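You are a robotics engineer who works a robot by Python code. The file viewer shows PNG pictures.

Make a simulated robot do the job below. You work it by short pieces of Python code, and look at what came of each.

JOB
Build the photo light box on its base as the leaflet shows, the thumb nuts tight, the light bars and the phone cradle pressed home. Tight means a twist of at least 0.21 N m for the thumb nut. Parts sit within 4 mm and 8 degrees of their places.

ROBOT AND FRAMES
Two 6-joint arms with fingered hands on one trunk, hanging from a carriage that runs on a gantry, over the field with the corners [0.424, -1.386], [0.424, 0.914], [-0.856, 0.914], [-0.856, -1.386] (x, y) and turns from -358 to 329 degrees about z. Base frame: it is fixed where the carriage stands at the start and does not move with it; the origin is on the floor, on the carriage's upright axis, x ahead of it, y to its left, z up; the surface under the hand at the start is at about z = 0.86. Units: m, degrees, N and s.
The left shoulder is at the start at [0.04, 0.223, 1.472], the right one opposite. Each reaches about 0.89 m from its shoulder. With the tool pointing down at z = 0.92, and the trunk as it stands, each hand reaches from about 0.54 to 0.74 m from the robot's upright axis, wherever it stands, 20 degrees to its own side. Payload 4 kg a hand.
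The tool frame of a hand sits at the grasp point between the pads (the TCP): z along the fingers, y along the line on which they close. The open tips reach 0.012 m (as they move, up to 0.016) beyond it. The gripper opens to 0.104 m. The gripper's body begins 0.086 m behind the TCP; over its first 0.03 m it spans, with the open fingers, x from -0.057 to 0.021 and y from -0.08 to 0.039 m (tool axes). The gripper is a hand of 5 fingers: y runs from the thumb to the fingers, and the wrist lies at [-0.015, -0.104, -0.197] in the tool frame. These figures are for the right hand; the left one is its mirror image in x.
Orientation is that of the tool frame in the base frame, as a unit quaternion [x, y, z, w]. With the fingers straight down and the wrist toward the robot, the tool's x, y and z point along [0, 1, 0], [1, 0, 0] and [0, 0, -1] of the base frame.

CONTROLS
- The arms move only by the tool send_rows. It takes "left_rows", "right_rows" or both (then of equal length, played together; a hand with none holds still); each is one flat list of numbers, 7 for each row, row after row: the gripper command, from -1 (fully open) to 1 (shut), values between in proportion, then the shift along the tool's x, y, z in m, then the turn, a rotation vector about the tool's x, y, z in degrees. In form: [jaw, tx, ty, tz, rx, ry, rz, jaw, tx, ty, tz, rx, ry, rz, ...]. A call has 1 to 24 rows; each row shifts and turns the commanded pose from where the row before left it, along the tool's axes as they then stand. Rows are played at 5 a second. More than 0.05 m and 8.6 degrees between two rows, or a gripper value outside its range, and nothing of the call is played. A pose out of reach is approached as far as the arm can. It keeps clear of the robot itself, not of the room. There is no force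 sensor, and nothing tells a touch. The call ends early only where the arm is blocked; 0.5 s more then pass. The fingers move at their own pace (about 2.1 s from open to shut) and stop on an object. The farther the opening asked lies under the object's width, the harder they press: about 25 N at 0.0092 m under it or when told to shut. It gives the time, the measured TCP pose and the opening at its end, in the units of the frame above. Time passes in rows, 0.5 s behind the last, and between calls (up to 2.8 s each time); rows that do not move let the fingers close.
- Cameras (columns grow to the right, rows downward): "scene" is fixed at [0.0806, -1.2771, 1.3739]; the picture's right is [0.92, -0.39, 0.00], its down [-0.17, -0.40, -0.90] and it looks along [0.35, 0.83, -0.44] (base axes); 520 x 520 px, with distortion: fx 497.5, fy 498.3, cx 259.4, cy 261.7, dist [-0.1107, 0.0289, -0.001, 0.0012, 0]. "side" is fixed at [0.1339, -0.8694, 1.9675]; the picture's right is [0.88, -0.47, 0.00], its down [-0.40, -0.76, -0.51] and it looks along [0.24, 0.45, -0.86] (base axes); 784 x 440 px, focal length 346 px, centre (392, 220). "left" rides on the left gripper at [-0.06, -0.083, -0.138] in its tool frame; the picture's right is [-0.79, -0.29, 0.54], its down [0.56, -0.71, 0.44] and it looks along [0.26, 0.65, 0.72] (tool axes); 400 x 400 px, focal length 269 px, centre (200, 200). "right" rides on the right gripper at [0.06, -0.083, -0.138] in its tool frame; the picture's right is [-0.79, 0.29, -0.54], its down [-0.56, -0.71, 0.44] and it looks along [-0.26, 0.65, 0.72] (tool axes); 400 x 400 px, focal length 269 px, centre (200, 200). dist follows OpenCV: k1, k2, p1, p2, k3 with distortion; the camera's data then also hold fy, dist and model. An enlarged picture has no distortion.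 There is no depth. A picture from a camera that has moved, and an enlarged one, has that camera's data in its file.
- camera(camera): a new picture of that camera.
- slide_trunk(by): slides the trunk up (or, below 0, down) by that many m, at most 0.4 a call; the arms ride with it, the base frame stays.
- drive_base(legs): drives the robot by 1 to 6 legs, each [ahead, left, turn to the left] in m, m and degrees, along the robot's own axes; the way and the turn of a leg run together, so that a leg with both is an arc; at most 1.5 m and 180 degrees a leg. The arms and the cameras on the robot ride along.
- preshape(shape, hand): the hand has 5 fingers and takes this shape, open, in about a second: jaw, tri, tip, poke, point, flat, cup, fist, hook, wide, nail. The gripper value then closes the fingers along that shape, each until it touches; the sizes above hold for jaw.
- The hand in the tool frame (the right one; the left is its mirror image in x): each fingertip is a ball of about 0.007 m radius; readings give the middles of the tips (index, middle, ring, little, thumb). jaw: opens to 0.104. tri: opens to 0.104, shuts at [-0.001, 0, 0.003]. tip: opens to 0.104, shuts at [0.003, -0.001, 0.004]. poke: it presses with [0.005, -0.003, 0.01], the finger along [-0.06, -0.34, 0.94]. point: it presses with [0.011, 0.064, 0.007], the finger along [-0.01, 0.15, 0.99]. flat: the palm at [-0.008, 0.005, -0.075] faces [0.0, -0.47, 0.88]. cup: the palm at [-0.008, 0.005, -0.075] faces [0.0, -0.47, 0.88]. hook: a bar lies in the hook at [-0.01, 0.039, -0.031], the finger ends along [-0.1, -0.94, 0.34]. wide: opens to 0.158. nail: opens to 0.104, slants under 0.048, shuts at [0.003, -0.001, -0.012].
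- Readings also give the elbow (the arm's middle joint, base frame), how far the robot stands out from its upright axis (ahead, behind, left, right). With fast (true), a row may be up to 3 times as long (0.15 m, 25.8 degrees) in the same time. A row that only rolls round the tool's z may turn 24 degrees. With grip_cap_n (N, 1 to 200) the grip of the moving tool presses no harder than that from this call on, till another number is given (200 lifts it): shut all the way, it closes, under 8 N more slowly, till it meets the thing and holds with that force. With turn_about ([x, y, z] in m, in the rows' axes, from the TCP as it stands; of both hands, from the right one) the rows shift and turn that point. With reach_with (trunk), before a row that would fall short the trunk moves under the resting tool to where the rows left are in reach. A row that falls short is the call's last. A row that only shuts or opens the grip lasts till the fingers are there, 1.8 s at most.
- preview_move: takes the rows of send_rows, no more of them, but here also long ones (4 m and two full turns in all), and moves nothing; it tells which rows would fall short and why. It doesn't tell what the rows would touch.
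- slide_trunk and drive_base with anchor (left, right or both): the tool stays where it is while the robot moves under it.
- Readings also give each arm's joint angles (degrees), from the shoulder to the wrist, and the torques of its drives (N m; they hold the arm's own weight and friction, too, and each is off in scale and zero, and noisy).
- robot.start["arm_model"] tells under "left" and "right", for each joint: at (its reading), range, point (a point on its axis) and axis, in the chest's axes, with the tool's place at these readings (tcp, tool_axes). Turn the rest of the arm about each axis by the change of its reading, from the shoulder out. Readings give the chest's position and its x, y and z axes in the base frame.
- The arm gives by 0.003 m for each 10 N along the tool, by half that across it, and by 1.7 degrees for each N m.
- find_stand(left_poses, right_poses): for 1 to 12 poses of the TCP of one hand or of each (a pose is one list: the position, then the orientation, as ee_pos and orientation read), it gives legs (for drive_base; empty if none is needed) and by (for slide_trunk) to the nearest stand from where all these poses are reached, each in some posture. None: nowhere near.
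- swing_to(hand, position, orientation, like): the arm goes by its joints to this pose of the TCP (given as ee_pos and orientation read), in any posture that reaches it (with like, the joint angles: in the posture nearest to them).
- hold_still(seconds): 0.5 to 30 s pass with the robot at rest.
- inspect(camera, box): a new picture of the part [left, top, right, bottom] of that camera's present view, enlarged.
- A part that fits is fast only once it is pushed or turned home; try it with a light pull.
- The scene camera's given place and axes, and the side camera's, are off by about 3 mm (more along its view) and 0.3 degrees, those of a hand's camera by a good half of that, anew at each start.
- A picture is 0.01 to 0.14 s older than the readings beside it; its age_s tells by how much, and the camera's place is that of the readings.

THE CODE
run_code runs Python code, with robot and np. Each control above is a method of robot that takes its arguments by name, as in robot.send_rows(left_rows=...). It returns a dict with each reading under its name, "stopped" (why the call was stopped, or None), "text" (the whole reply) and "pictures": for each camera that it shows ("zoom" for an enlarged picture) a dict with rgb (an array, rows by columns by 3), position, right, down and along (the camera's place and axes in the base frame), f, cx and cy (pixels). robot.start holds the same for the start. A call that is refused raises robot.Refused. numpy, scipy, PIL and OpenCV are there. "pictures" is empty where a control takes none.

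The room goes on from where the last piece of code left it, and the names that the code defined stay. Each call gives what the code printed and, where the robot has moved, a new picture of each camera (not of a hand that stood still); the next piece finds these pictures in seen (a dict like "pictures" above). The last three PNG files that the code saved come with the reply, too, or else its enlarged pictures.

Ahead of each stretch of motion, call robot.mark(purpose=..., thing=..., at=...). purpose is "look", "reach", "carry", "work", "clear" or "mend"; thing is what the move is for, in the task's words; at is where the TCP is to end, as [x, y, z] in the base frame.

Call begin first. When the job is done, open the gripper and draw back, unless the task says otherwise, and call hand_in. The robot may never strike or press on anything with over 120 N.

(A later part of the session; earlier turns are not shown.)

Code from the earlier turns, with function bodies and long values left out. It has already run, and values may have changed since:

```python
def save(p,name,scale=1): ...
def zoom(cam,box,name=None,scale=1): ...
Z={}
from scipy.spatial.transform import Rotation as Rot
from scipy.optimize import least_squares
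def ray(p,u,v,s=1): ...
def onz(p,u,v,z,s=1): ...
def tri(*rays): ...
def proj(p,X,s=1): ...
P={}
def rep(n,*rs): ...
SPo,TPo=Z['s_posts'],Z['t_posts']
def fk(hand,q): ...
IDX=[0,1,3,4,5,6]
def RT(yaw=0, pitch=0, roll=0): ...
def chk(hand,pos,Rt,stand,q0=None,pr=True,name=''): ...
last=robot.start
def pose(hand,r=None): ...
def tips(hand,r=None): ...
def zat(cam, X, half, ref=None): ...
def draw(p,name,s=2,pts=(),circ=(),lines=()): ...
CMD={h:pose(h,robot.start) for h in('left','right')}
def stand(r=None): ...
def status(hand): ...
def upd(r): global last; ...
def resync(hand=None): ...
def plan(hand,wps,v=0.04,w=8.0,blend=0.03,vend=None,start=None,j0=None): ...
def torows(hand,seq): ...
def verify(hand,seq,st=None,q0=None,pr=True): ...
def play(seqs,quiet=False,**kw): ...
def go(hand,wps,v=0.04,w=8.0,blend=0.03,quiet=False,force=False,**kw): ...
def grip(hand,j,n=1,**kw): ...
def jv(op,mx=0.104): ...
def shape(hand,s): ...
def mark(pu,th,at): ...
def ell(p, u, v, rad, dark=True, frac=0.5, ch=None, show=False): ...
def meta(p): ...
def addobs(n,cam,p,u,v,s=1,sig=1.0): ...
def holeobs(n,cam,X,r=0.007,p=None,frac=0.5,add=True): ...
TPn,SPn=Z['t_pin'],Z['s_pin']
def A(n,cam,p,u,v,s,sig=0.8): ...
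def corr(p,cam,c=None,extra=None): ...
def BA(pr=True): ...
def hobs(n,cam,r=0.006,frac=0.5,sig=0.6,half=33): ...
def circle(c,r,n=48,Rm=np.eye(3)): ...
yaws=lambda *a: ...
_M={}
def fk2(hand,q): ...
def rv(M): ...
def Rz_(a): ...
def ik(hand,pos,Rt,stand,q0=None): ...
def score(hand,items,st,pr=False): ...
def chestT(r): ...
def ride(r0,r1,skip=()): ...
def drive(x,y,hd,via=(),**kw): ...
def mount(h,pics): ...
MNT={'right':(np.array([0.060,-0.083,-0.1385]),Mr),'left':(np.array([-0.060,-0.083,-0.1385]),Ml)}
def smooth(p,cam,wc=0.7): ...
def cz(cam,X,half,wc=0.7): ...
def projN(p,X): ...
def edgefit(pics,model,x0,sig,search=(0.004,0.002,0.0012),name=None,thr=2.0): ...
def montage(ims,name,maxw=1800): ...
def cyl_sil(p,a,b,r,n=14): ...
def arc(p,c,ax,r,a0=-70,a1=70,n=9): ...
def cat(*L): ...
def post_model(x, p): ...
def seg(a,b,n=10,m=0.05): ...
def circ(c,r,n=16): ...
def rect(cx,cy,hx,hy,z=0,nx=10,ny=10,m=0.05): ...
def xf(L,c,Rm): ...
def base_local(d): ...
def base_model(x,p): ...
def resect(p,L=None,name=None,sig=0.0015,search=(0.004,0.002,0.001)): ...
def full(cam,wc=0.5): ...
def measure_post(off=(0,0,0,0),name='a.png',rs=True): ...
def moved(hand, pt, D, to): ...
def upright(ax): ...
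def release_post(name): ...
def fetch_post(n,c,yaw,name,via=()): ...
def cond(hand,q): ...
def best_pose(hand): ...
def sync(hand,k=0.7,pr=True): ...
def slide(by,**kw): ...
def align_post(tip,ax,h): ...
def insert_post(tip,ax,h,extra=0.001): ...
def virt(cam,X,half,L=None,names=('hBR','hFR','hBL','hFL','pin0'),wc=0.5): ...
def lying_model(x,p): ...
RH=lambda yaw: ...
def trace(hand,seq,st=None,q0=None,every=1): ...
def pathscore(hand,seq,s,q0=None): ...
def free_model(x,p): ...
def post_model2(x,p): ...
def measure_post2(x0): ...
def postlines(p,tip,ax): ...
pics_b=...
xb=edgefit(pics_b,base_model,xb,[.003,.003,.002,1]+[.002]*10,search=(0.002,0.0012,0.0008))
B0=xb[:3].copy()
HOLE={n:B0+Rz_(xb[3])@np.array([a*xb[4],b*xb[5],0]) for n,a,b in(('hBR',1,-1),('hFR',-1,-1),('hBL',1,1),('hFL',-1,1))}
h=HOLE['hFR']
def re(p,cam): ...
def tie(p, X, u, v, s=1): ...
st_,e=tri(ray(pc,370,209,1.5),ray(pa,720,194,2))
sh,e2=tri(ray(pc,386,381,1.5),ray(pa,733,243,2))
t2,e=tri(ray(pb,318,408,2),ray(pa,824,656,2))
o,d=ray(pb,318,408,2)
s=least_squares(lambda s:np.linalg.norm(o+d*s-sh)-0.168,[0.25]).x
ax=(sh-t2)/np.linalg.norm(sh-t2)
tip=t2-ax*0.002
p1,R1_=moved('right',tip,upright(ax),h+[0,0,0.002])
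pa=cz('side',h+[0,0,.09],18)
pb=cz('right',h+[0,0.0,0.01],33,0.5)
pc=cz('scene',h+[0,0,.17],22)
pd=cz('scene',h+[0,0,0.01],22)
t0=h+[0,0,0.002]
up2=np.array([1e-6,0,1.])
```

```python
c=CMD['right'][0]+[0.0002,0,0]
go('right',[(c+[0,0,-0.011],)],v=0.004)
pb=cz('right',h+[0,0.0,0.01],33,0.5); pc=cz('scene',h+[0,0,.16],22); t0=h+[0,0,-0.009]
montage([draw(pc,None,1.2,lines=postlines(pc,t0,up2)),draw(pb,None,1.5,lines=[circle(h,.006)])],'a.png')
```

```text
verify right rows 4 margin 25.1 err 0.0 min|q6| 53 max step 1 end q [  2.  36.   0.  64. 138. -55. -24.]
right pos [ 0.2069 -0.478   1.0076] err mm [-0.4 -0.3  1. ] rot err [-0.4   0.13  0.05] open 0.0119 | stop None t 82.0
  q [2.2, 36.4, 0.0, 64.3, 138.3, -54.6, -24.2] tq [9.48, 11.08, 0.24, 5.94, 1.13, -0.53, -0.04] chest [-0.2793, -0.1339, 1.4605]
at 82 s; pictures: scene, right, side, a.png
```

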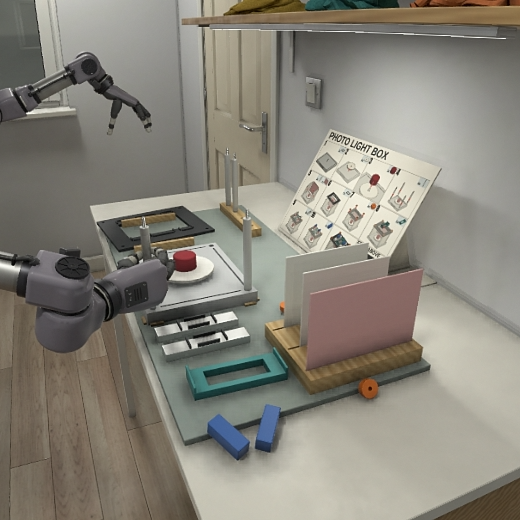

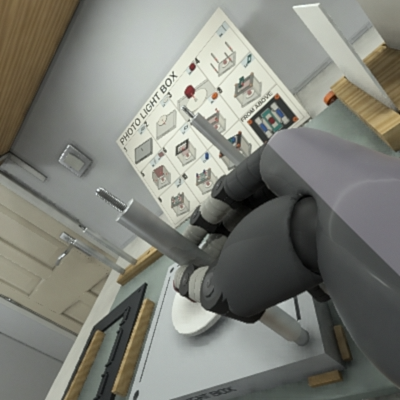

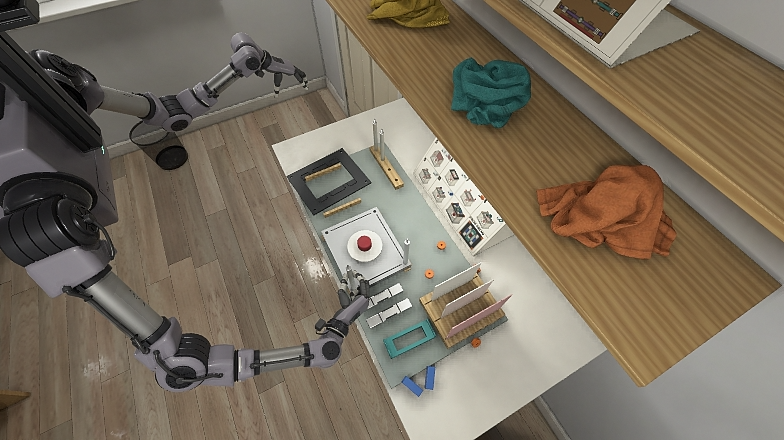

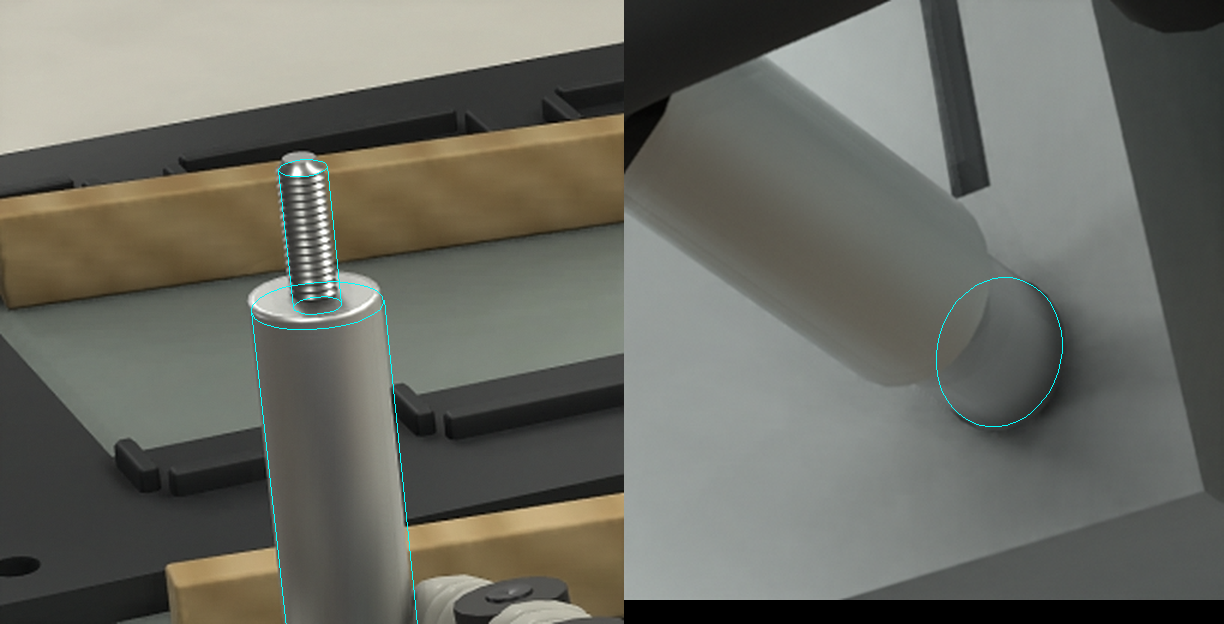

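```python
go('right',[(c+[0,0,-0.024],)],v=0.005)
pb=cz('right',h+[0,0.0,0.01],33,0.5); pc=cz('scene',h+[0,0,.15],22); t0=h+[0,0,-0.02]
montage([draw(pc,None,1.2,lines=postlines(pc,t0,up2)),draw(pb,None,1.5,lines=[circle(h,.008)])],'a.png')
def pscore(hand,p,Rm,s):
    q,e,pts=ik(hand,p,Rm,s); rg=_M[hand][7]; mg=min(min(q[k]-rg[k,0],rg[k,1]-q[k]) for k in IDX)
    if e>0.01 or mg<0: return -1
    return min(mg/100,cond(hand,q))
def sscore(items,s,pr=False):
    w=9
    for n,hand,ps,ys in items:
        b=max((min(pscore(hand,p,Rm,s) for p in ps),k) for k,Rm in ys); w=min(w,b[0])
        if pr: print('  ',n,np.round(b,2))
        elif w<0: break
    return w
def search(items,xs,ys,zs,hds=(0,),top=8):
    res=sorted([(round(sscore(items,(x,y,hd,z)),2),x,y,hd,z) for x in xs for y in ys for hd in hds for z in zs],reverse=True)
    print([tuple(map(float,r)) for r in res[:top]]); sscore(items,res[0][1:],True); return res
itL=[('p4','left',[(.5375,.019,1.032),(.5375,.019,1.085)],yaws(0,20)),('p3','left',[(.5375,-.039,1.032)],yaws(0,20)),('hFL','left',[(.208,-.246,1.037),(.208,-.246,1.09)],yaws(-20,0,20)),('hBL','left',[(.398,-.246,1.037),(.398,-.246,1.09)],yaws(-20,0))]
itP=[('pan1','right',[(.482,-.631,1.02),(.482,-.631,1.06)],yaws(90)),('slotR','right',[(.303,-.476,1.02),(.303,-.476,1.07)],yaws(90))]
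r1=search(itL,(-0.1,-0.15,-0.2),(-0.3,-0.36,-0.42,-0.48),(1.46,1.53))
r2=search(itL+itP,(-0.05,-0.1,-0.15,-0.2),(-0.3,-0.36,-0.42,-0.48),(1.46,1.53),(0,15))
```

```text
verify right rows 4 margin 25.6 err 0.0 min|q6| 55 max step 2 end q [  4.  35.   0.  59. 138. -57. -26.]
right pos [ 0.207  -0.477   0.9947] err mm [-0.3  0.7  1.1] rot err [-0.25 -0.06  0.01] open 0.0119 | stop None t 83.0
  q [4.2, 35.0, 0.0, 59.6, 137.8, -57.2, -26.3] tq [8.12, 10.88, 0.07, 5.05, 0.86, -0.45, -0.13] chest [-0.2792, -0.1339, 1.4606]
[(0.06, -0.1, -0.48, 0.0, 1.53), (0.04, -0.15, -0.48, 0.0, 1.46), (0.02, -0.15, -0.42, 0.0, 1.53), (-1.0, -0.1, -0.3, 0.0, 1.53), (-1.0, -0.1, -0.3, 0.0, 1.46), (-1.0, -0.1, -0.36, 0.0, 1.53), (-1.0, -0.1, -0.36, 0.0, 1.46), (-1.0, -0.1, -0.42, 0.0, 1.53)]
   p4 [ 0.22 20.  ]
   p3 [ 0.29 20.  ]
   hFL [0.06 0.  ]
   hBL [  0.23 -20.  ]
[(0.0, -0.05, -0.48, 15.0, 1.53), (-1.0, -0.05, -0.3, 15.0, 1.53), (-1.0, -0.05, -0.3, 15.0, 1.46), (-1.0, -0.05, -0.3, 0.0, 1.53), (-1.0, -0.05, -0.3, 0.0, 1.46), (-1.0, -0.05, -0.36, 15.0, 1.53), (-1.0, -0.05, -0.36, 15.0, 1.46), (-1.0, -0.05, -0.36, 0.0, 1.53)]
   p4 [ 0.19 20.  ]
   p3 [0.24 0.  ]
   hFL [  0.03 -20.  ]
   hBL [  0.03 -20.  ]
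   pan1 [ 0.2 90. ]
   slotR [ 0. 90.]
at 83 s; pictures: scene, right, side, a.png
```

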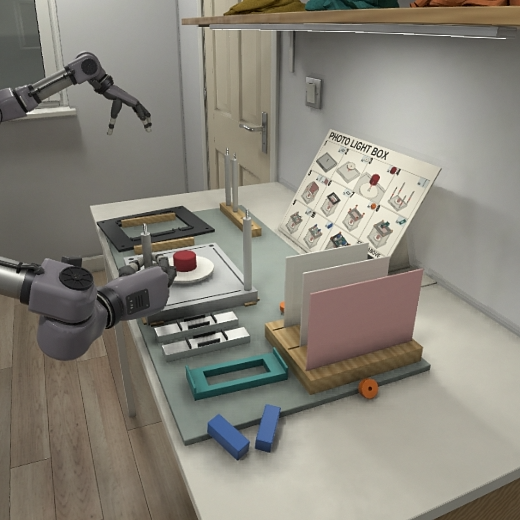

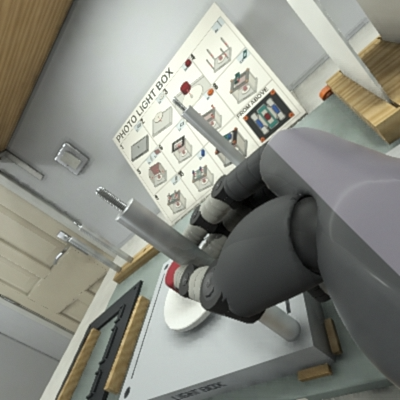

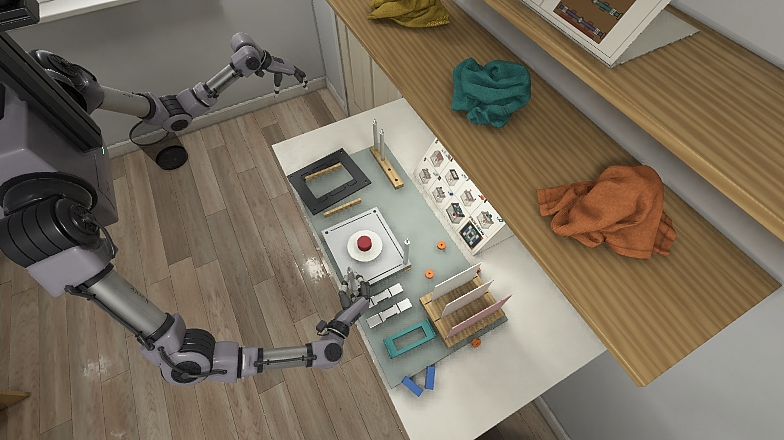

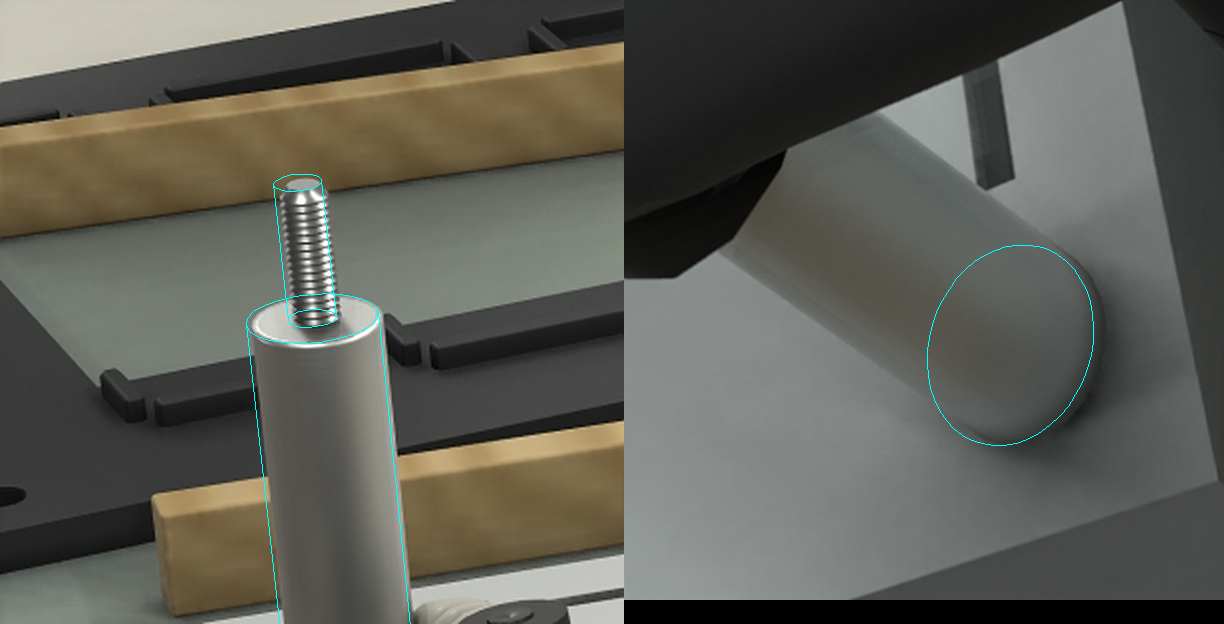

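```python
itR=[(n,'right',ps,ys) for n,_,ps,ys in itL]
itR[0]=('p4','right',itR[0][2],yaws(0,10)); itR[1]=('p3','right',itR[1][2],yaws(0,10)); itR[2]=('hFL','right',itR[2][2],yaws(-40,-20,0))
r1=search(itR,(-0.13,-0.17,-0.21),(0.1,0.15,0.2,0.25),(1.46,1.50,1.53))
```

```text
[(0.17, -0.17, 0.25, 0.0, 1.53), (0.16, -0.17, 0.2, 0.0, 1.53), (0.15, -0.13, 0.2, 0.0, 1.53), (0.15, -0.17, 0.2, 0.0, 1.5), (0.14, -0.21, 0.2, 0.0, 1.46), (0.13, -0.13, 0.2, 0.0, 1.5), (0.13, -0.17, 0.25, 0.0, 1.5), (0.13, -0.17, 0.2, 0.0, 1.46)]
   p4 [0.18 0.  ]
   p3 [0.17 0.  ]
   hFL [  0.2 -40. ]
   hBL [  0.36 -20.  ]
at 83 s; pictures: none, as the robot has not moved
```

```python
c,Rc=CMD['right']; mark('clear','second post',(0.36,-0.40,1.11))
grip('right',jv(0.036),2,quiet=True,grip_cap_n=200)
Rx=lambda a:Rot.from_euler('x',a,degrees=True).as_matrix()
go('right',[(c-Rc[:,2]*0.04+[0,0,0.008],None,jv(0.04),0.02),((0.205,-0.525,1.11),Rx(45)@RT(0)),((0.36,-0.39,1.11),RT(0))],v=0.04,blend=0.02)
mark('reach','third post',(0.5375,-0.039,1.032))
drive(-0.19,0.2,0); sync('right',0.8)
p3,e=tri(ray(corr(SPo,'scene'),383,231,2),ray(corr(TPo,'side'),650,142,2)); p4,e=tri(ray(corr(SPo,'scene'),288,173,2),ray(corr(TPo,'side'),598,68,2)); print(p3,p4,P['post3'],P['post4'])
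go('right',[((p3[0],p3[1]+0.002,1.085),RT(0),jv(0.034))],v=0.035); sync('right',0.8)
p=cz('right',p3,100); Z['r2']=p; draw(p,'a.png',2.5,pts=[p3,p3-[0,0,.018],p4])
```

```text
verify right rows 14 margin 20.9 err 0.0 min|q6| 46 max step 20 end q [ 32.  -2.   0.  86.  -2. -82.   0.]
right pos [ 0.358  -0.3897  1.1106] err mm [-2.   0.3  0.6] rot err [-0.32 -0.16  0.16] open 0.0407 | stop None t 88.5
  q [32.1, -2.3, 0.0, 86.5, -2.6, -81.5, -0.1] tq [18.61, 0.03, 0.14, 7.39, -0.87, 0.79, 0.01] chest [-0.2793, -0.1339, 1.4605]
stand [-0.1896  0.1984 -0.0802  1.4596] [[1.0, -0.0014, 0.0], [0.0014, 1.0, 0.0001], [0.0, -0.0001, 1.0]] [-0.1904, 0.1995, -0.1]
left pos [0.4038 0.6226 1.082 ] err mm [0.3 1.  0.5] rot err [ 0.09  0.07 -0.08] open 0.1035 | stop None t 91.0
  q [23.6, 24.1, 0.0, 89.4, 24.2, -76.0, -0.3] tq [14.17, 6.28, -0.97, 8.87, -0.67, 0.61, -0.04] chest [-0.1896, 0.1984, 1.4596]
right pos [ 0.4478 -0.0563  1.1085] err mm [-1.5  2.3 -0.6] rot err [-0.25 -0.08  0.08] open 0.0407 | stop None t 91.0
  q [32.1, -2.4, 0.0, 86.4, -2.6, -81.4, -0.1] tq [17.69, -0.02, 0.25, 7.6, -0.82, 0.75, 0.02] chest [-0.1896, 0.1984, 1.4596]
sync right [[-1.5, 2.3, -0.6], [-0.3, 1.1, -0.8], [0.3, 1.0, 0.2]] [-0.3  -0.13  0.11]
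[ 0.5372 -0.039   1.061 ] [0.5376 0.0194 1.0607] [ 0.5375 -0.0384  1.0607] [0.5375 0.0195 1.0606]
verify right rows 4 margin 19.2 err 0.0 min|q6| 65 max step 11 end q [ 47.  -4.   0.  54.  -4. -65.   2.]
right pos [ 0.5356 -0.0393  1.0851] err mm [-1.6 -2.3  0.1] rot err [-0.24 -0.08  0.  ] open 0.0341 | stop None t 93.0
  q [46.8, -3.7, 0.0, 55.0, -4.2, -64.7, 2.1] tq [21.35, 0.46, 0.23, 7.79, -0.81, 0.69, -0.02] chest [-0.1894, 0.1989, 1.4596]
sync right [[-1.6, -2.3, 0.1], [-0.7, -1.2, 0.1], [-1.7, -1.4, -0.2]] [-0.3  -0.17  0.01]
at 93 s; pictures: scene, right, left, side, a.png
```

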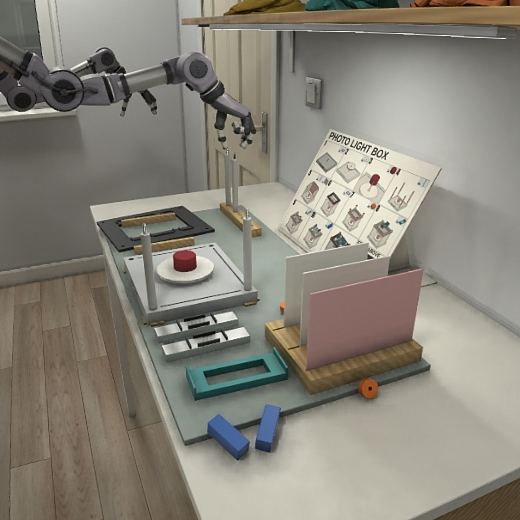

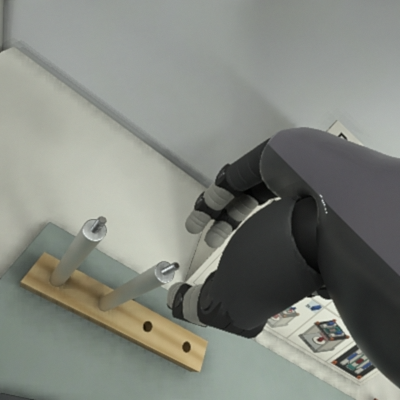

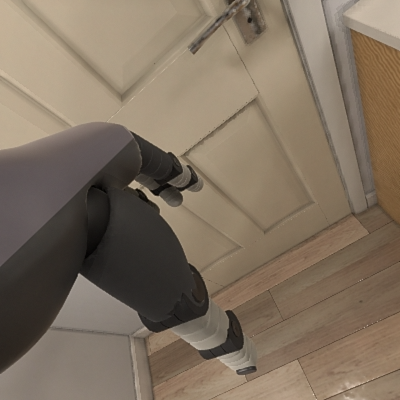

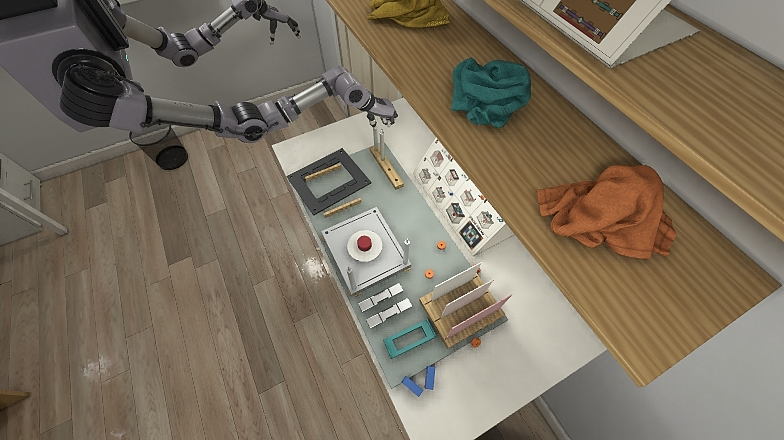

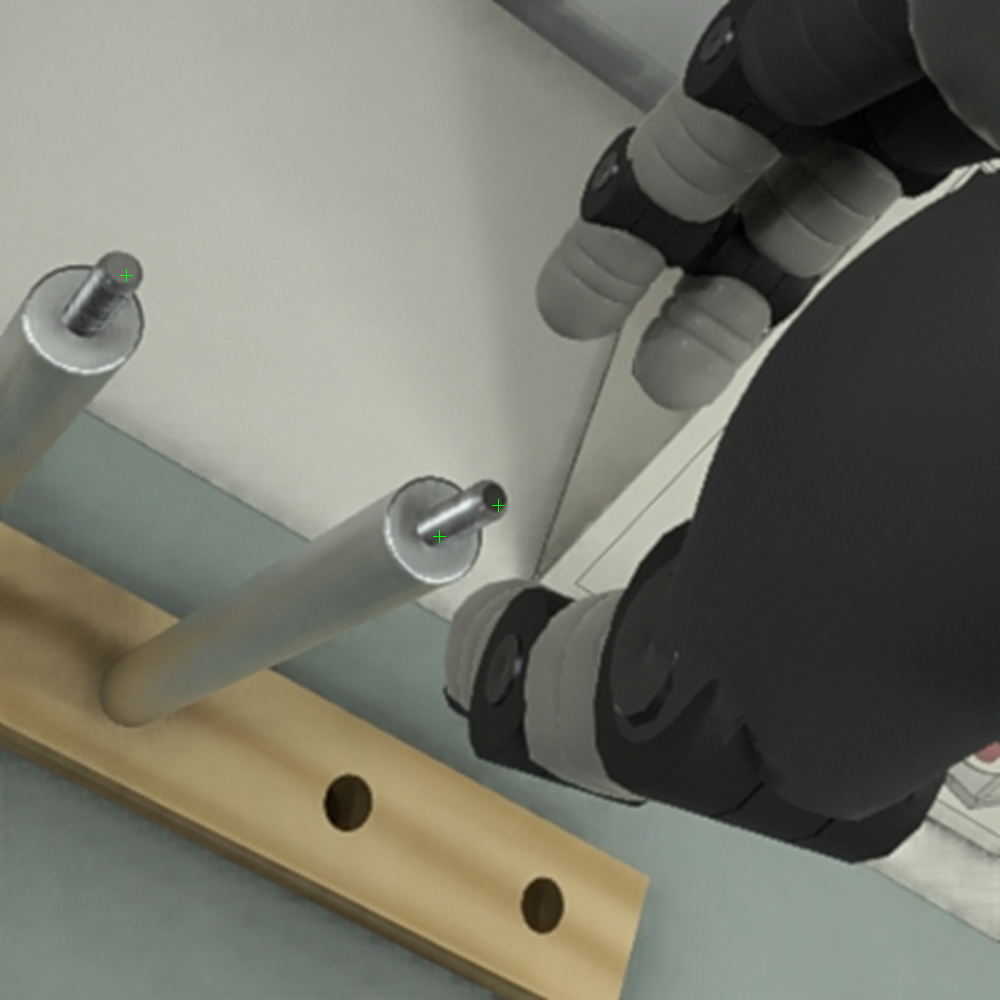

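```python
def rel(p,cam):
    # the same picture, placed by the commanded pose alone
    tp_,Rt=CMD[cam]; q=dict(p['raw']); q['position']=tp_+Rt@MNT[cam][0]; q['right'],q['down'],q['along']=(Rt@MNT[cam][1]).T
    return dict(corr(q,cam),rgb=p['rgb'],raw=q)
ZS=1.0428
X=onz(rel(Z['r2'],'right'),433,530.5,ZS,2.5); print(X,X-CMD['right'][0]); X4=onz(rel(Z['r2'],'right'),83.5,320,ZS,2.5); print(X4)
g=np.array([X[0]+0.0005,X[1]+0.0022,ZS-0.011])
go('right',[(g+[0,0,0.03],),(g,None,jv(0.028))],v=0.018,quiet=True)
p=cz('right',(g[0],g[1],ZS),45); Z['r3']=p; draw(rel(p,'right'),'a.png',2,pts=[g+[0,-0.0022,0.011]],lines=[circle(g+[0,-0.0022,0.011],.008)]); status('right')
```

```text
[ 0.5378 -0.0377  1.0428] [ 0.0016  0.0005 -0.0422]
[0.538  0.0205 1.0428]
right pos [ 0.5394 -0.0347  1.0321] err mm [1.1 0.8 0.3] rot err [-0.17  0.06  0.16] open 0.028 | stop None t 94.3
  q [47.1, -3.7, 0.0, 44.4, -4.8, -54.5, 3.1] tq [21.56, -0.35, 0.21, 8.36, -0.94, 0.71, 0.03] chest [-0.1895, 0.1989, 1.4596]
at 94 s; pictures: scene, right, side, a.png
```

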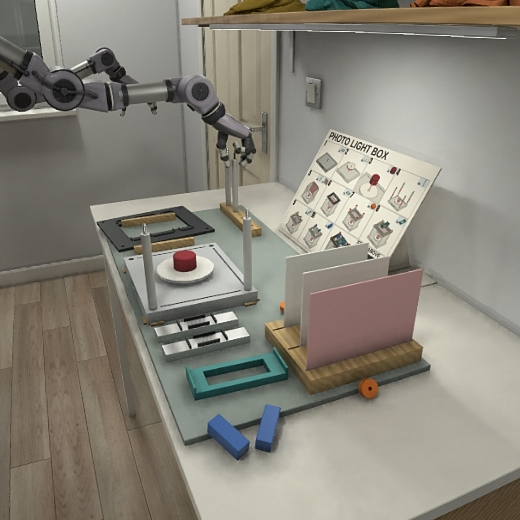

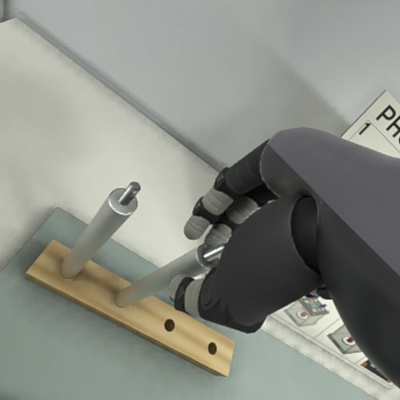

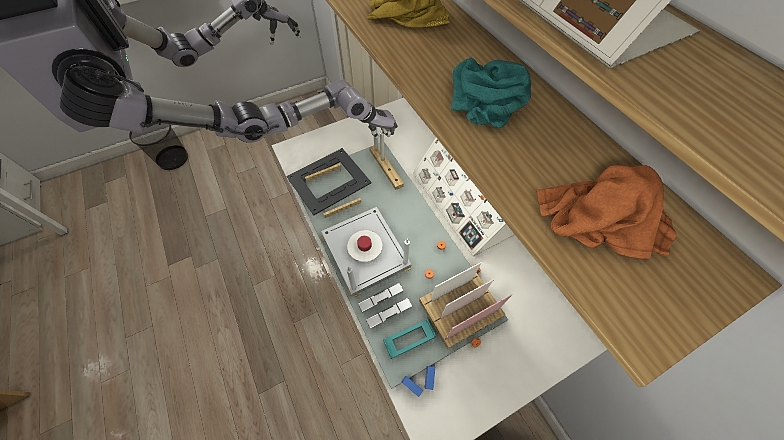

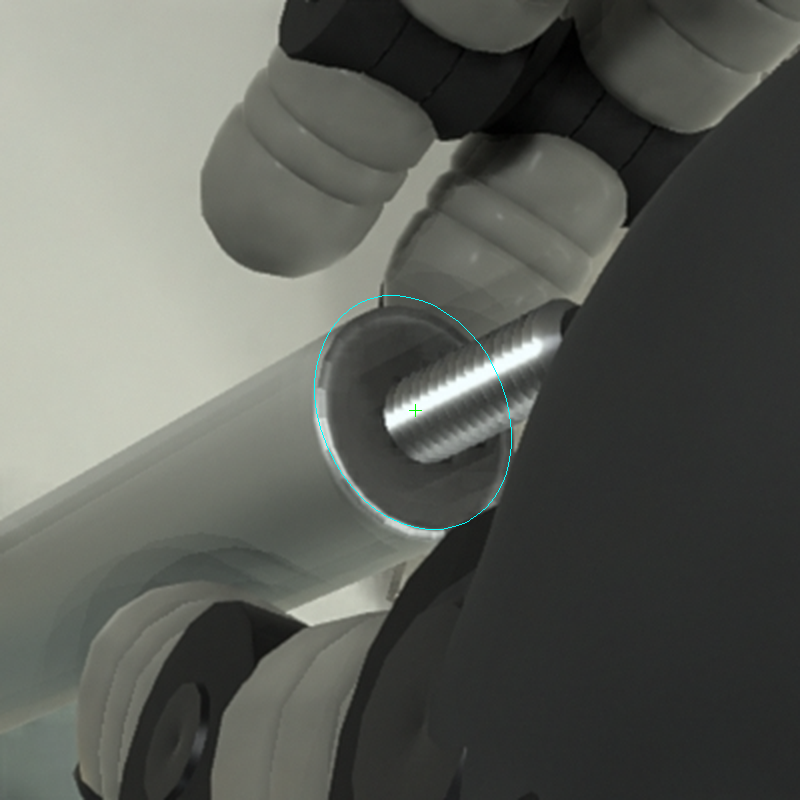

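```python
grip('right',jv(0.004),3,grip_cap_n=17); ft=np.array(last['right_fingertips']); print(ft[[0,1,4]])
if abs(ft[0,1]-ft[1,1])<0.004:
    h=HOLE['hBL']; mark('carry','third post',[h[0],h[1],1.037])
    go('right',[(g+[0,0,0.042],None,None,0.012),((h[0]+0.02,h[1]+0.035,1.076),RT(-8)),((h[0],h[1]+0.002,1.066),RT(-10),None,0.02)],blend=0.015); sync('right')
    print(np.array(last['right_fingertips'])[[0,1,4]])
    tip,ax,pics=measure_post((-0.001,0,0,-0.002)); print(tip-h)
```

```text
right pos [ 0.5393 -0.0345  1.0319] err mm [1.  1.  0.1] rot err [-0.01  0.06 -0.01] open 0.0093 | stop None t 96.2
  q [47.1, -3.7, 0.0, 44.4, -4.8, -54.5, 3.1] tq [22.48, 0.09, 0.12, 8.44, -0.97, 0.79, 0.0] chest [-0.1895, 0.1989, 1.4596]
[[ 0.0053  0.0091  0.0035]
 [-0.0094  0.0125  0.0027]
 [-0.0007 -0.0117  0.0024]]
verify right rows 12 margin 19.2 err 0.0 min|q6| 56 max step 9 end q [ 22.  24.   0.  88.  18. -73.   9.]
right pos [ 0.3975 -0.2439  1.0654] err mm [-0.3  0.5 -0.6] rot err [0.01 0.16 0.02] open 0.0092 | stop None t 99.0
  q [22.2, 23.4, 0.0, 87.4, 17.5, -73.4, 8.7] tq [15.55, 7.39, 0.24, 7.89, -1.08, 0.73, 0.06] chest [-0.1896, 0.1989, 1.4596]
sync right [[-0.3, 0.5, -0.6], [0.6, -0.1, -1.0], [0.1, 0.5, -1.0]] [-0.    0.15  0.02]
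[[ 0.0053  0.0091  0.0035]
 [-0.0105  0.0109  0.003 ]
 [-0.0007 -0.0117  0.0024]]
  edges 69 / 292 inl 69 med mm 0.09
  resect shift mm [ 0.3   0.44 -0.74]
  edges 47 / 57 inl 46 med mm 0.11
  edges 39 / 49 inl 32 med mm 0.15
  edges 44 / 49 inl 38 med mm 0.04
tip [ 0.3917 -0.2458  0.9068] top [ 0.3995 -0.2485  1.0768] tilt deg [ 2.6227 -0.9133]
[-0.006   0.0006  0.0094]
at 99 s; pictures: scene, right, side, b.png, a.png
```

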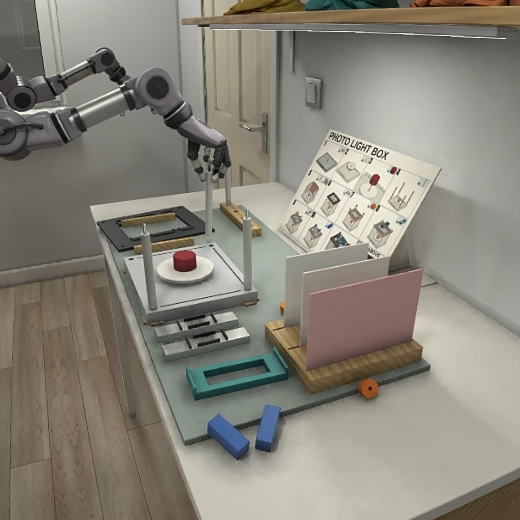

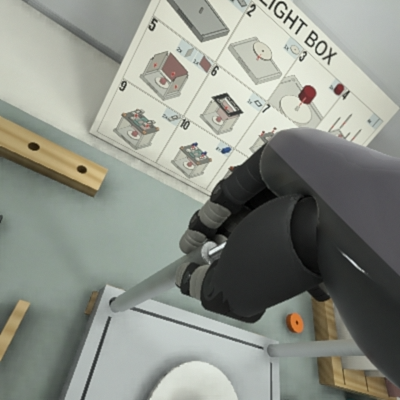

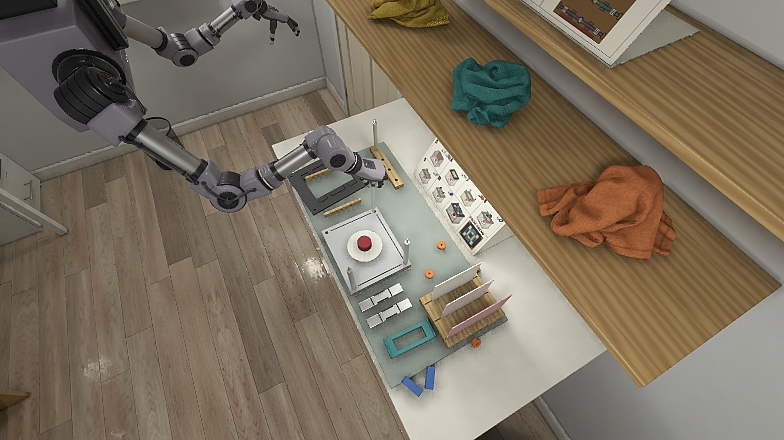

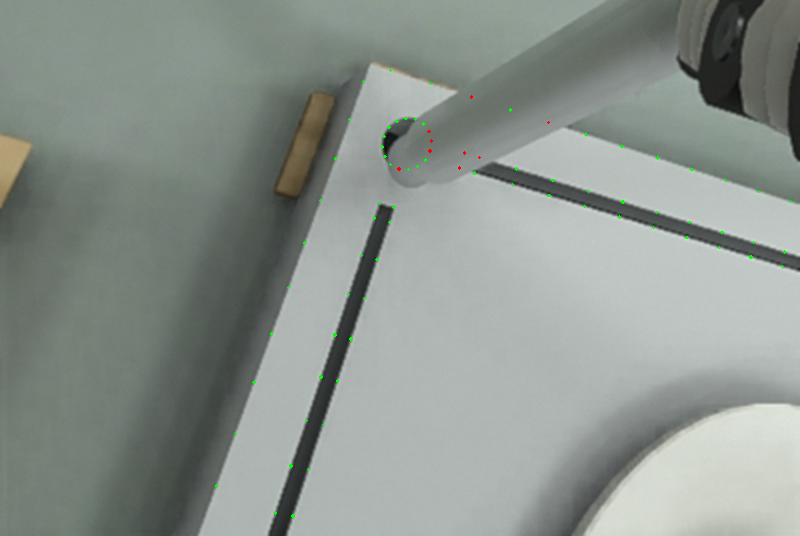

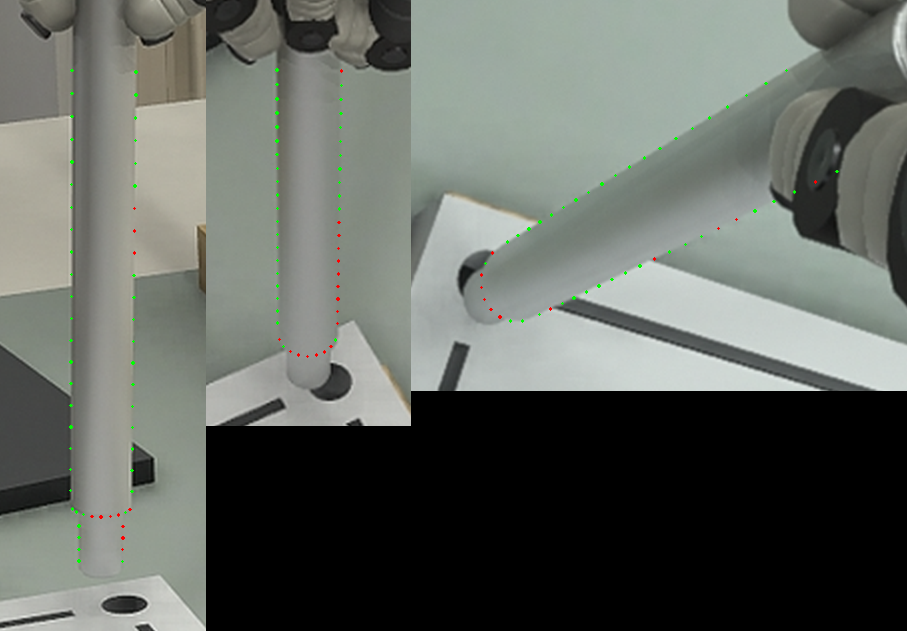

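```python
tip,ax,o=align_post(tip,ax,h)
pb=resect(cz('right',h+[0,0.0,0.01],40,0.5),sig=0.001); pd=cz('scene',h+[0,0,0.015],22); pa=cz('side',h+[0,0,0.015],14); t0=h+[0,0,0.0025]
montage([draw(pd,None,1.2,lines=postlines(pd,t0,up2)),draw(pb,None,1.5,lines=postlines(pb,t0,up2)+[circle(h,.006)]),draw(pa,None,1,lines=postlines(pa,t0,up2))],'c.png')
```

```text
verify right rows 2 margin 43.5 err 0.0 min|q6| 70 max step 2 end q [ 20.  23.   0.  89.  16. -70.   9.]
right pos [ 0.3966 -0.2401  1.0587] err mm [-0.1  2.1  0.2] rot err [ 0.28 -0.11  0.02] open 0.0092 | stop None t 99.9
  q [19.4, 23.1, 0.0, 89.2, 16.3, -69.5, 9.7] tq [14.97, 7.47, 0.29, 7.85, -1.01, 0.92, 0.03] chest [-0.1905, 0.1994, 1.4602]
  edges 68 / 292 inl 62 med mm 0.12
  resect shift mm [-0.09  0.41 -2.4 ]
  edges 48 / 57 inl 43 med mm 0.1
  edges 33 / 49 inl 32 med mm 0.07
  edges 46 / 49 inl 43 med mm 0.08
tip [ 0.3972 -0.2448  0.8992] top [ 0.3973 -0.2446  1.0692] tilt deg [0.031  0.0463]
[-0.0005  0.0016  0.0019]
  edges 37 / 292 inl 35 med mm 0.04
  resect shift mm [-0.44  0.82 -0.93]
at 100 s; pictures: scene, right, side, b.png, a.png, c.png
```

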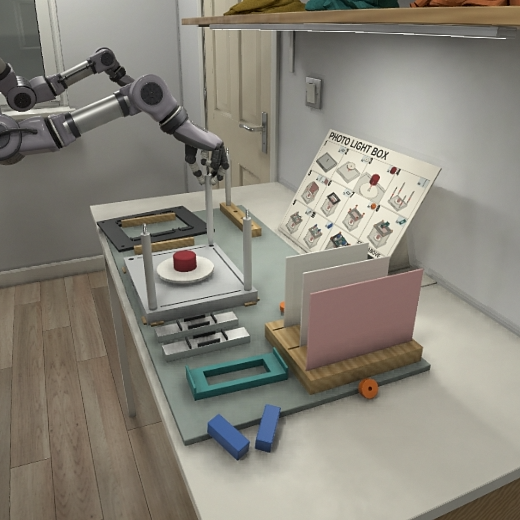

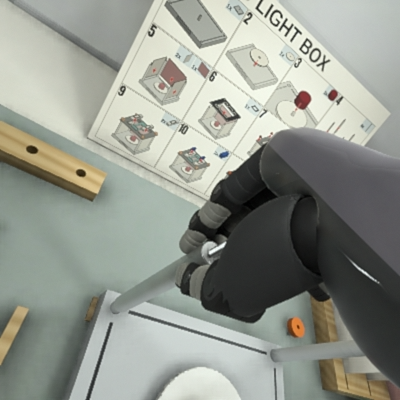

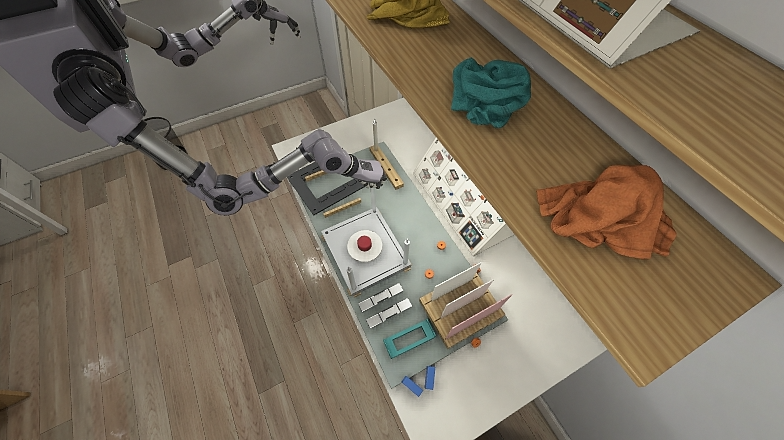

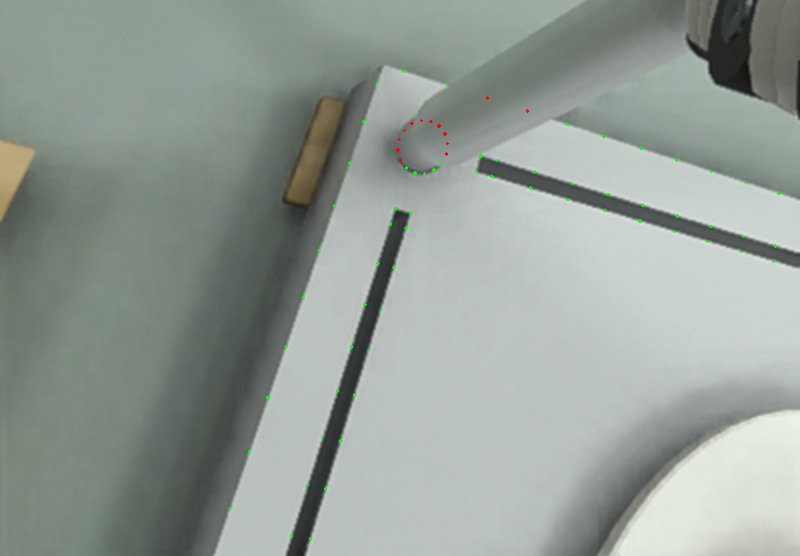

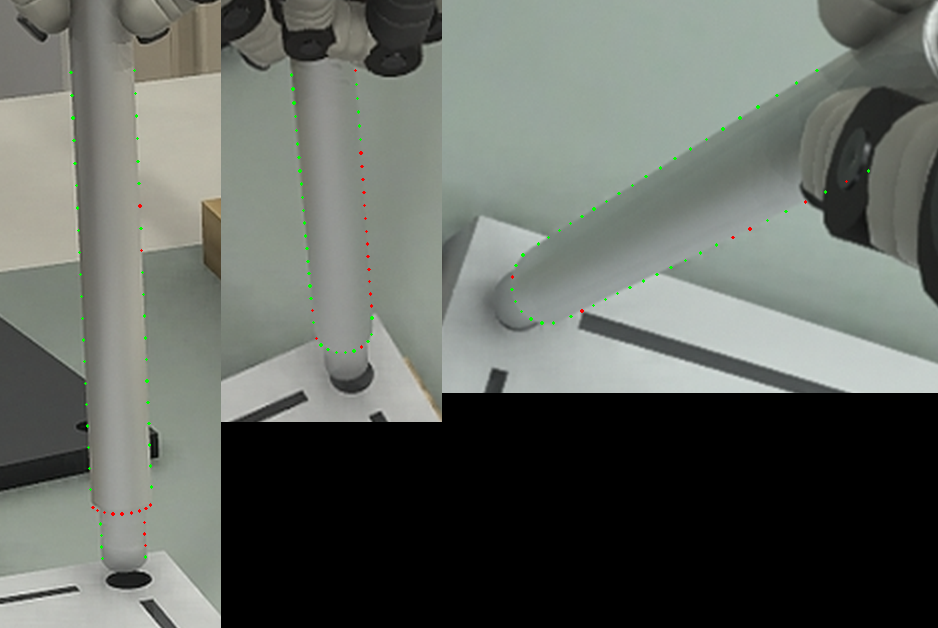

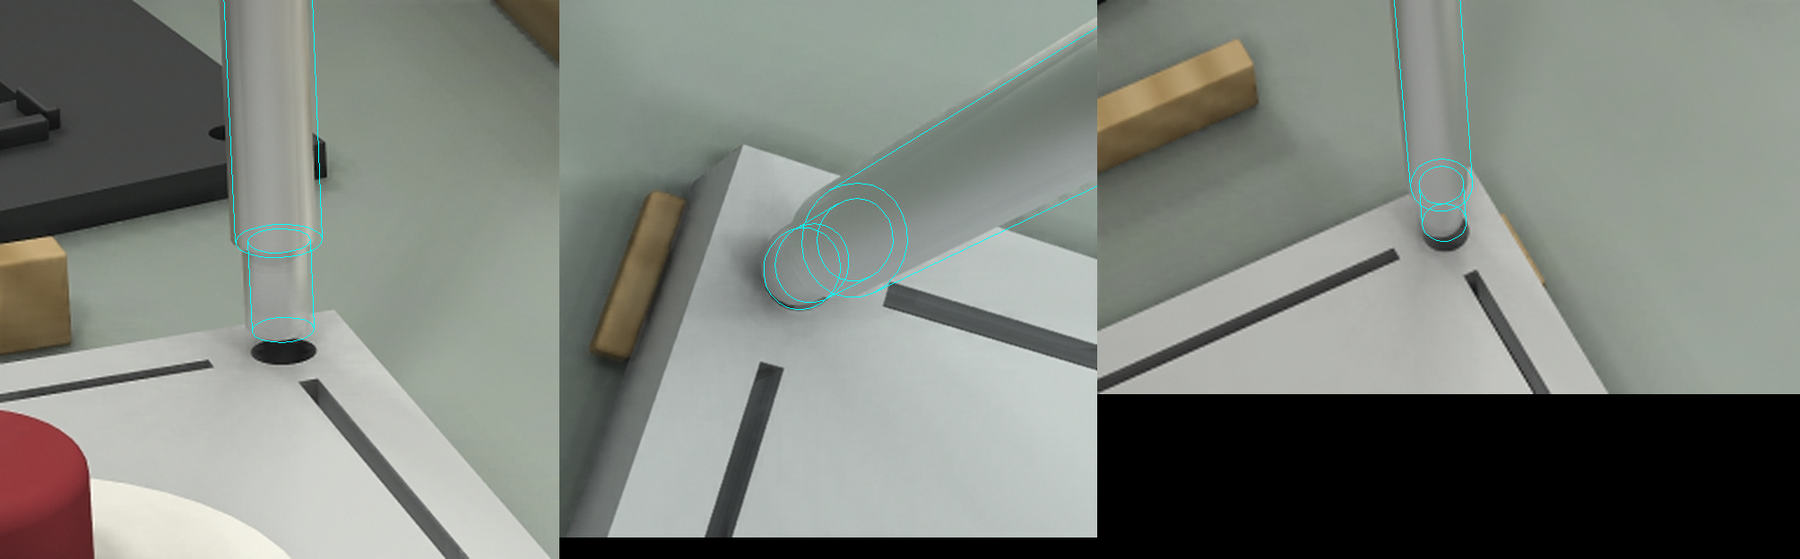

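```python
def enter(tip,h,depth=0.007,k=0.9):
    c=CMD['right'][0]; z0=tip[2]-h[2]
    c1=c+np.r_[(h-tip)[:2]*k,-max(z0,0)*0.3]; c2=c+np.r_[(h-tip)[:2]*k,-z0-depth]
    go('right',[(c1,None,None,0.0015),(c2,)],v=0.004,blend=0.0005)
enter(tip,h)
o=(h-CMD['right'][0])[:2]; tip,ax,pics=measure_post((o[0],o[1],o[0],o[1])); print(tip-h)
```

```text
verify right rows 5 margin 45.7 err 0.0 min|q6| 68 max step 1 end q [ 19.  23.   0.  87.  16. -68.   9.]
right pos [ 0.3972 -0.2435  1.0503] err mm [0.  0.2 0.7] rot err [0.29 0.05 0.01] open 0.0092 | stop None t 101.2
  q [19.4, 23.0, 0.0, 87.6, 16.4, -68.0, 9.2] tq [14.75, 8.24, 0.2, 8.01, -0.95, 0.9, 0.03] chest [-0.1905, 0.1993, 1.4602]
  edges 66 / 292 inl 65 med mm 0.1
  resect shift mm [ 0.39  0.95 -1.35]
  edges 49 / 57 inl 48 med mm 0.1
  edges 40 / 49 inl 38 med mm 0.08
  edges 47 / 49 inl 42 med mm 0.09
tip [ 0.398  -0.2466  0.8917] top [ 0.3983 -0.2476  1.0617] tilt deg [ 0.1108 -0.3118]
[ 0.0002 -0.0003 -0.0056]
at 101 s; pictures: scene, right, side, b.png, a.png
```

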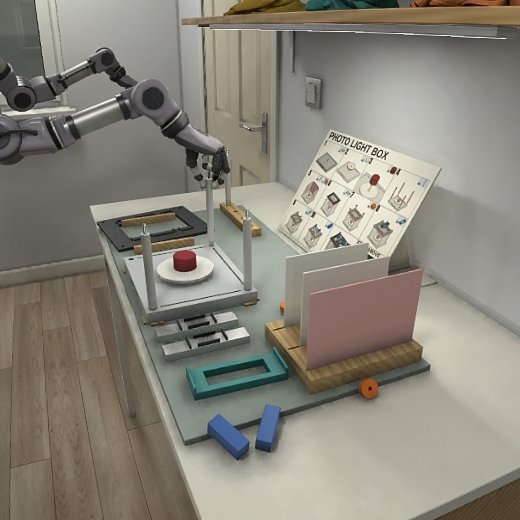

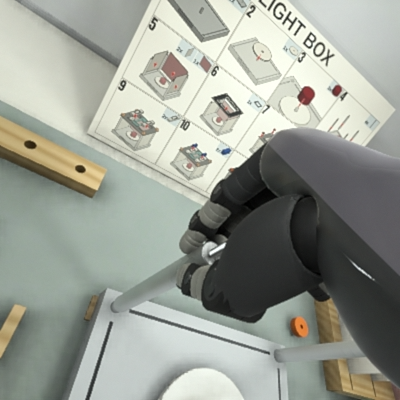

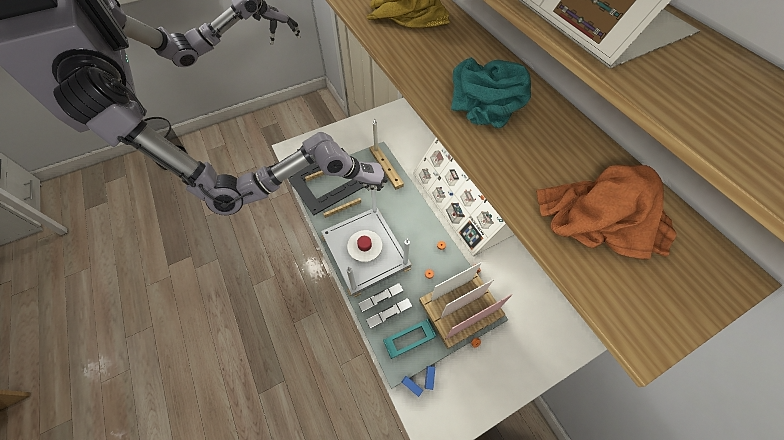

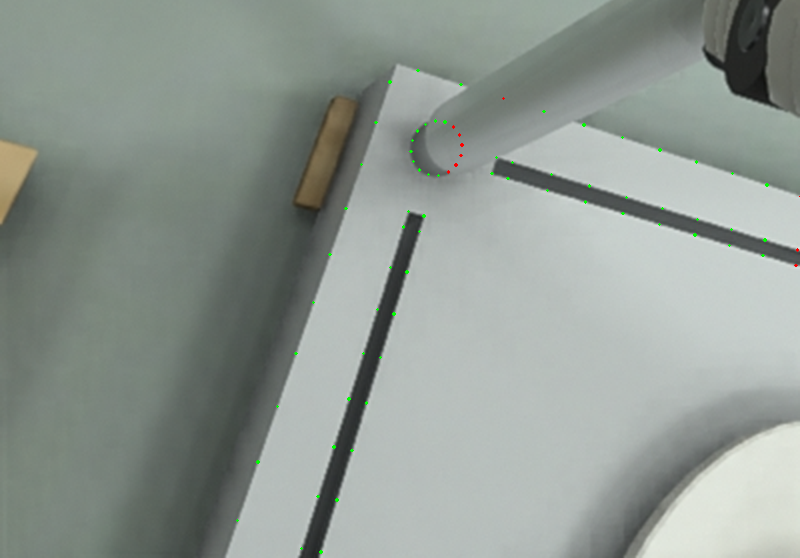

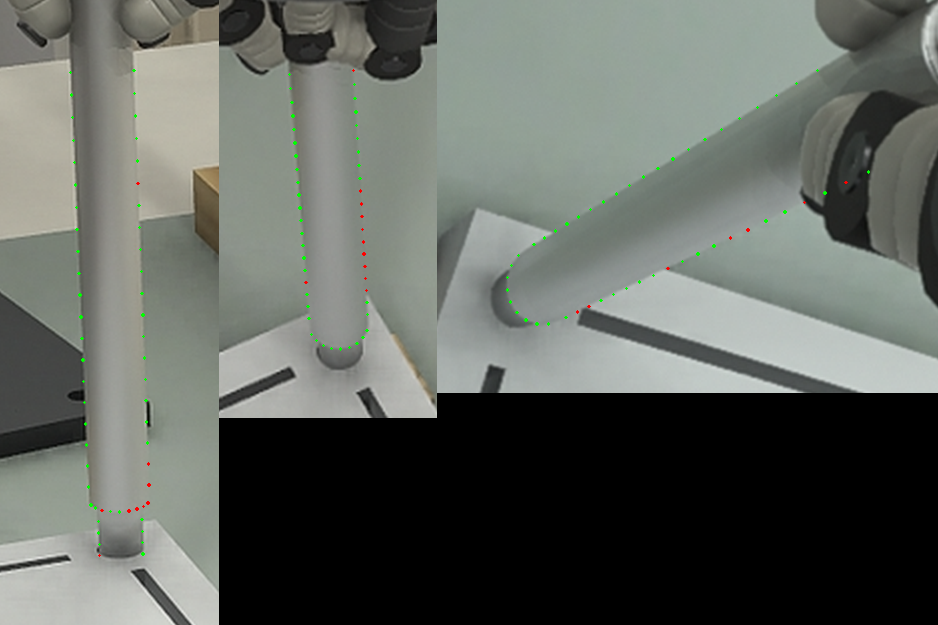

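```python
def seat(tip,ax,h):
    c=CMD['right'][0]; top=tip+ax*0.158
    go('right',[(c+np.r_[(h-top)[:2]*0.6,-(tip[2]+0.02-h[2]+0.001)],)],v=0.005,quiet=True)
    o=(h-CMD['right'][0])[:2]; t,a,pics=measure_post((o[0],o[1],o[0],o[1]),name='b.png',rs=False); print('seat',t-h); return abs(t[2]+0.02-h[2])<0.0015
if seat(tip,ax,h):
    c=release_post('third post'); mark('reach','fourth post',(p4[0],p4[1],1.032))
    go('right',[(c+[0,0,0.056],None,jv(0.036),0.02),((p4[0]+0.001,p4[1]+0.003,1.085),RT(0),jv(0.034))],v=0.04,blend=0.018); sync('right',0.8)
    p=cz('right',p4-[0,0,0.018],45); Z['r2']=p; draw(rel(p,'right'),'a.png',2,lines=[circle([p4[0],p4[1],ZS],.008)])
```

```text
edges 49 / 57 inl 47 med mm 0.1
  edges 41 / 49 inl 40 med mm 0.14
  edges 47 / 49 inl 40 med mm 0.11
tip [ 0.3979 -0.2464  0.8776] top [ 0.3982 -0.2475  1.0476] tilt deg [ 0.0803 -0.3745]
seat [ 0.0001 -0.0001 -0.0197]
verify right rows 12 margin 13.3 err 0.0 min|q6| 63 max step 8 end q [ 48. -10.   0.  52. -11. -63.   7.]
right pos [0.5385 0.0227 1.0865] err mm [-0.1  0.3  1.5] rot err [0.08 0.08 0.16] open 0.0354 | stop None t 107.0
  q [47.7, -9.7, 0.0, 52.1, -10.5, -63.4, 6.5] tq [21.55, -1.23, 0.27, 8.34, -0.84, 0.81, -0.04] chest [-0.1904, 0.1993, 1.4602]
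sync right [[-0.1, 0.3, 1.5], [-0.8, 0.2, 0.8], [-0.6, 1.1, 1.5]] [ 0.02 -0.02  0.1 ]
at 107 s; pictures: scene, right, side, b.png, a.png
```

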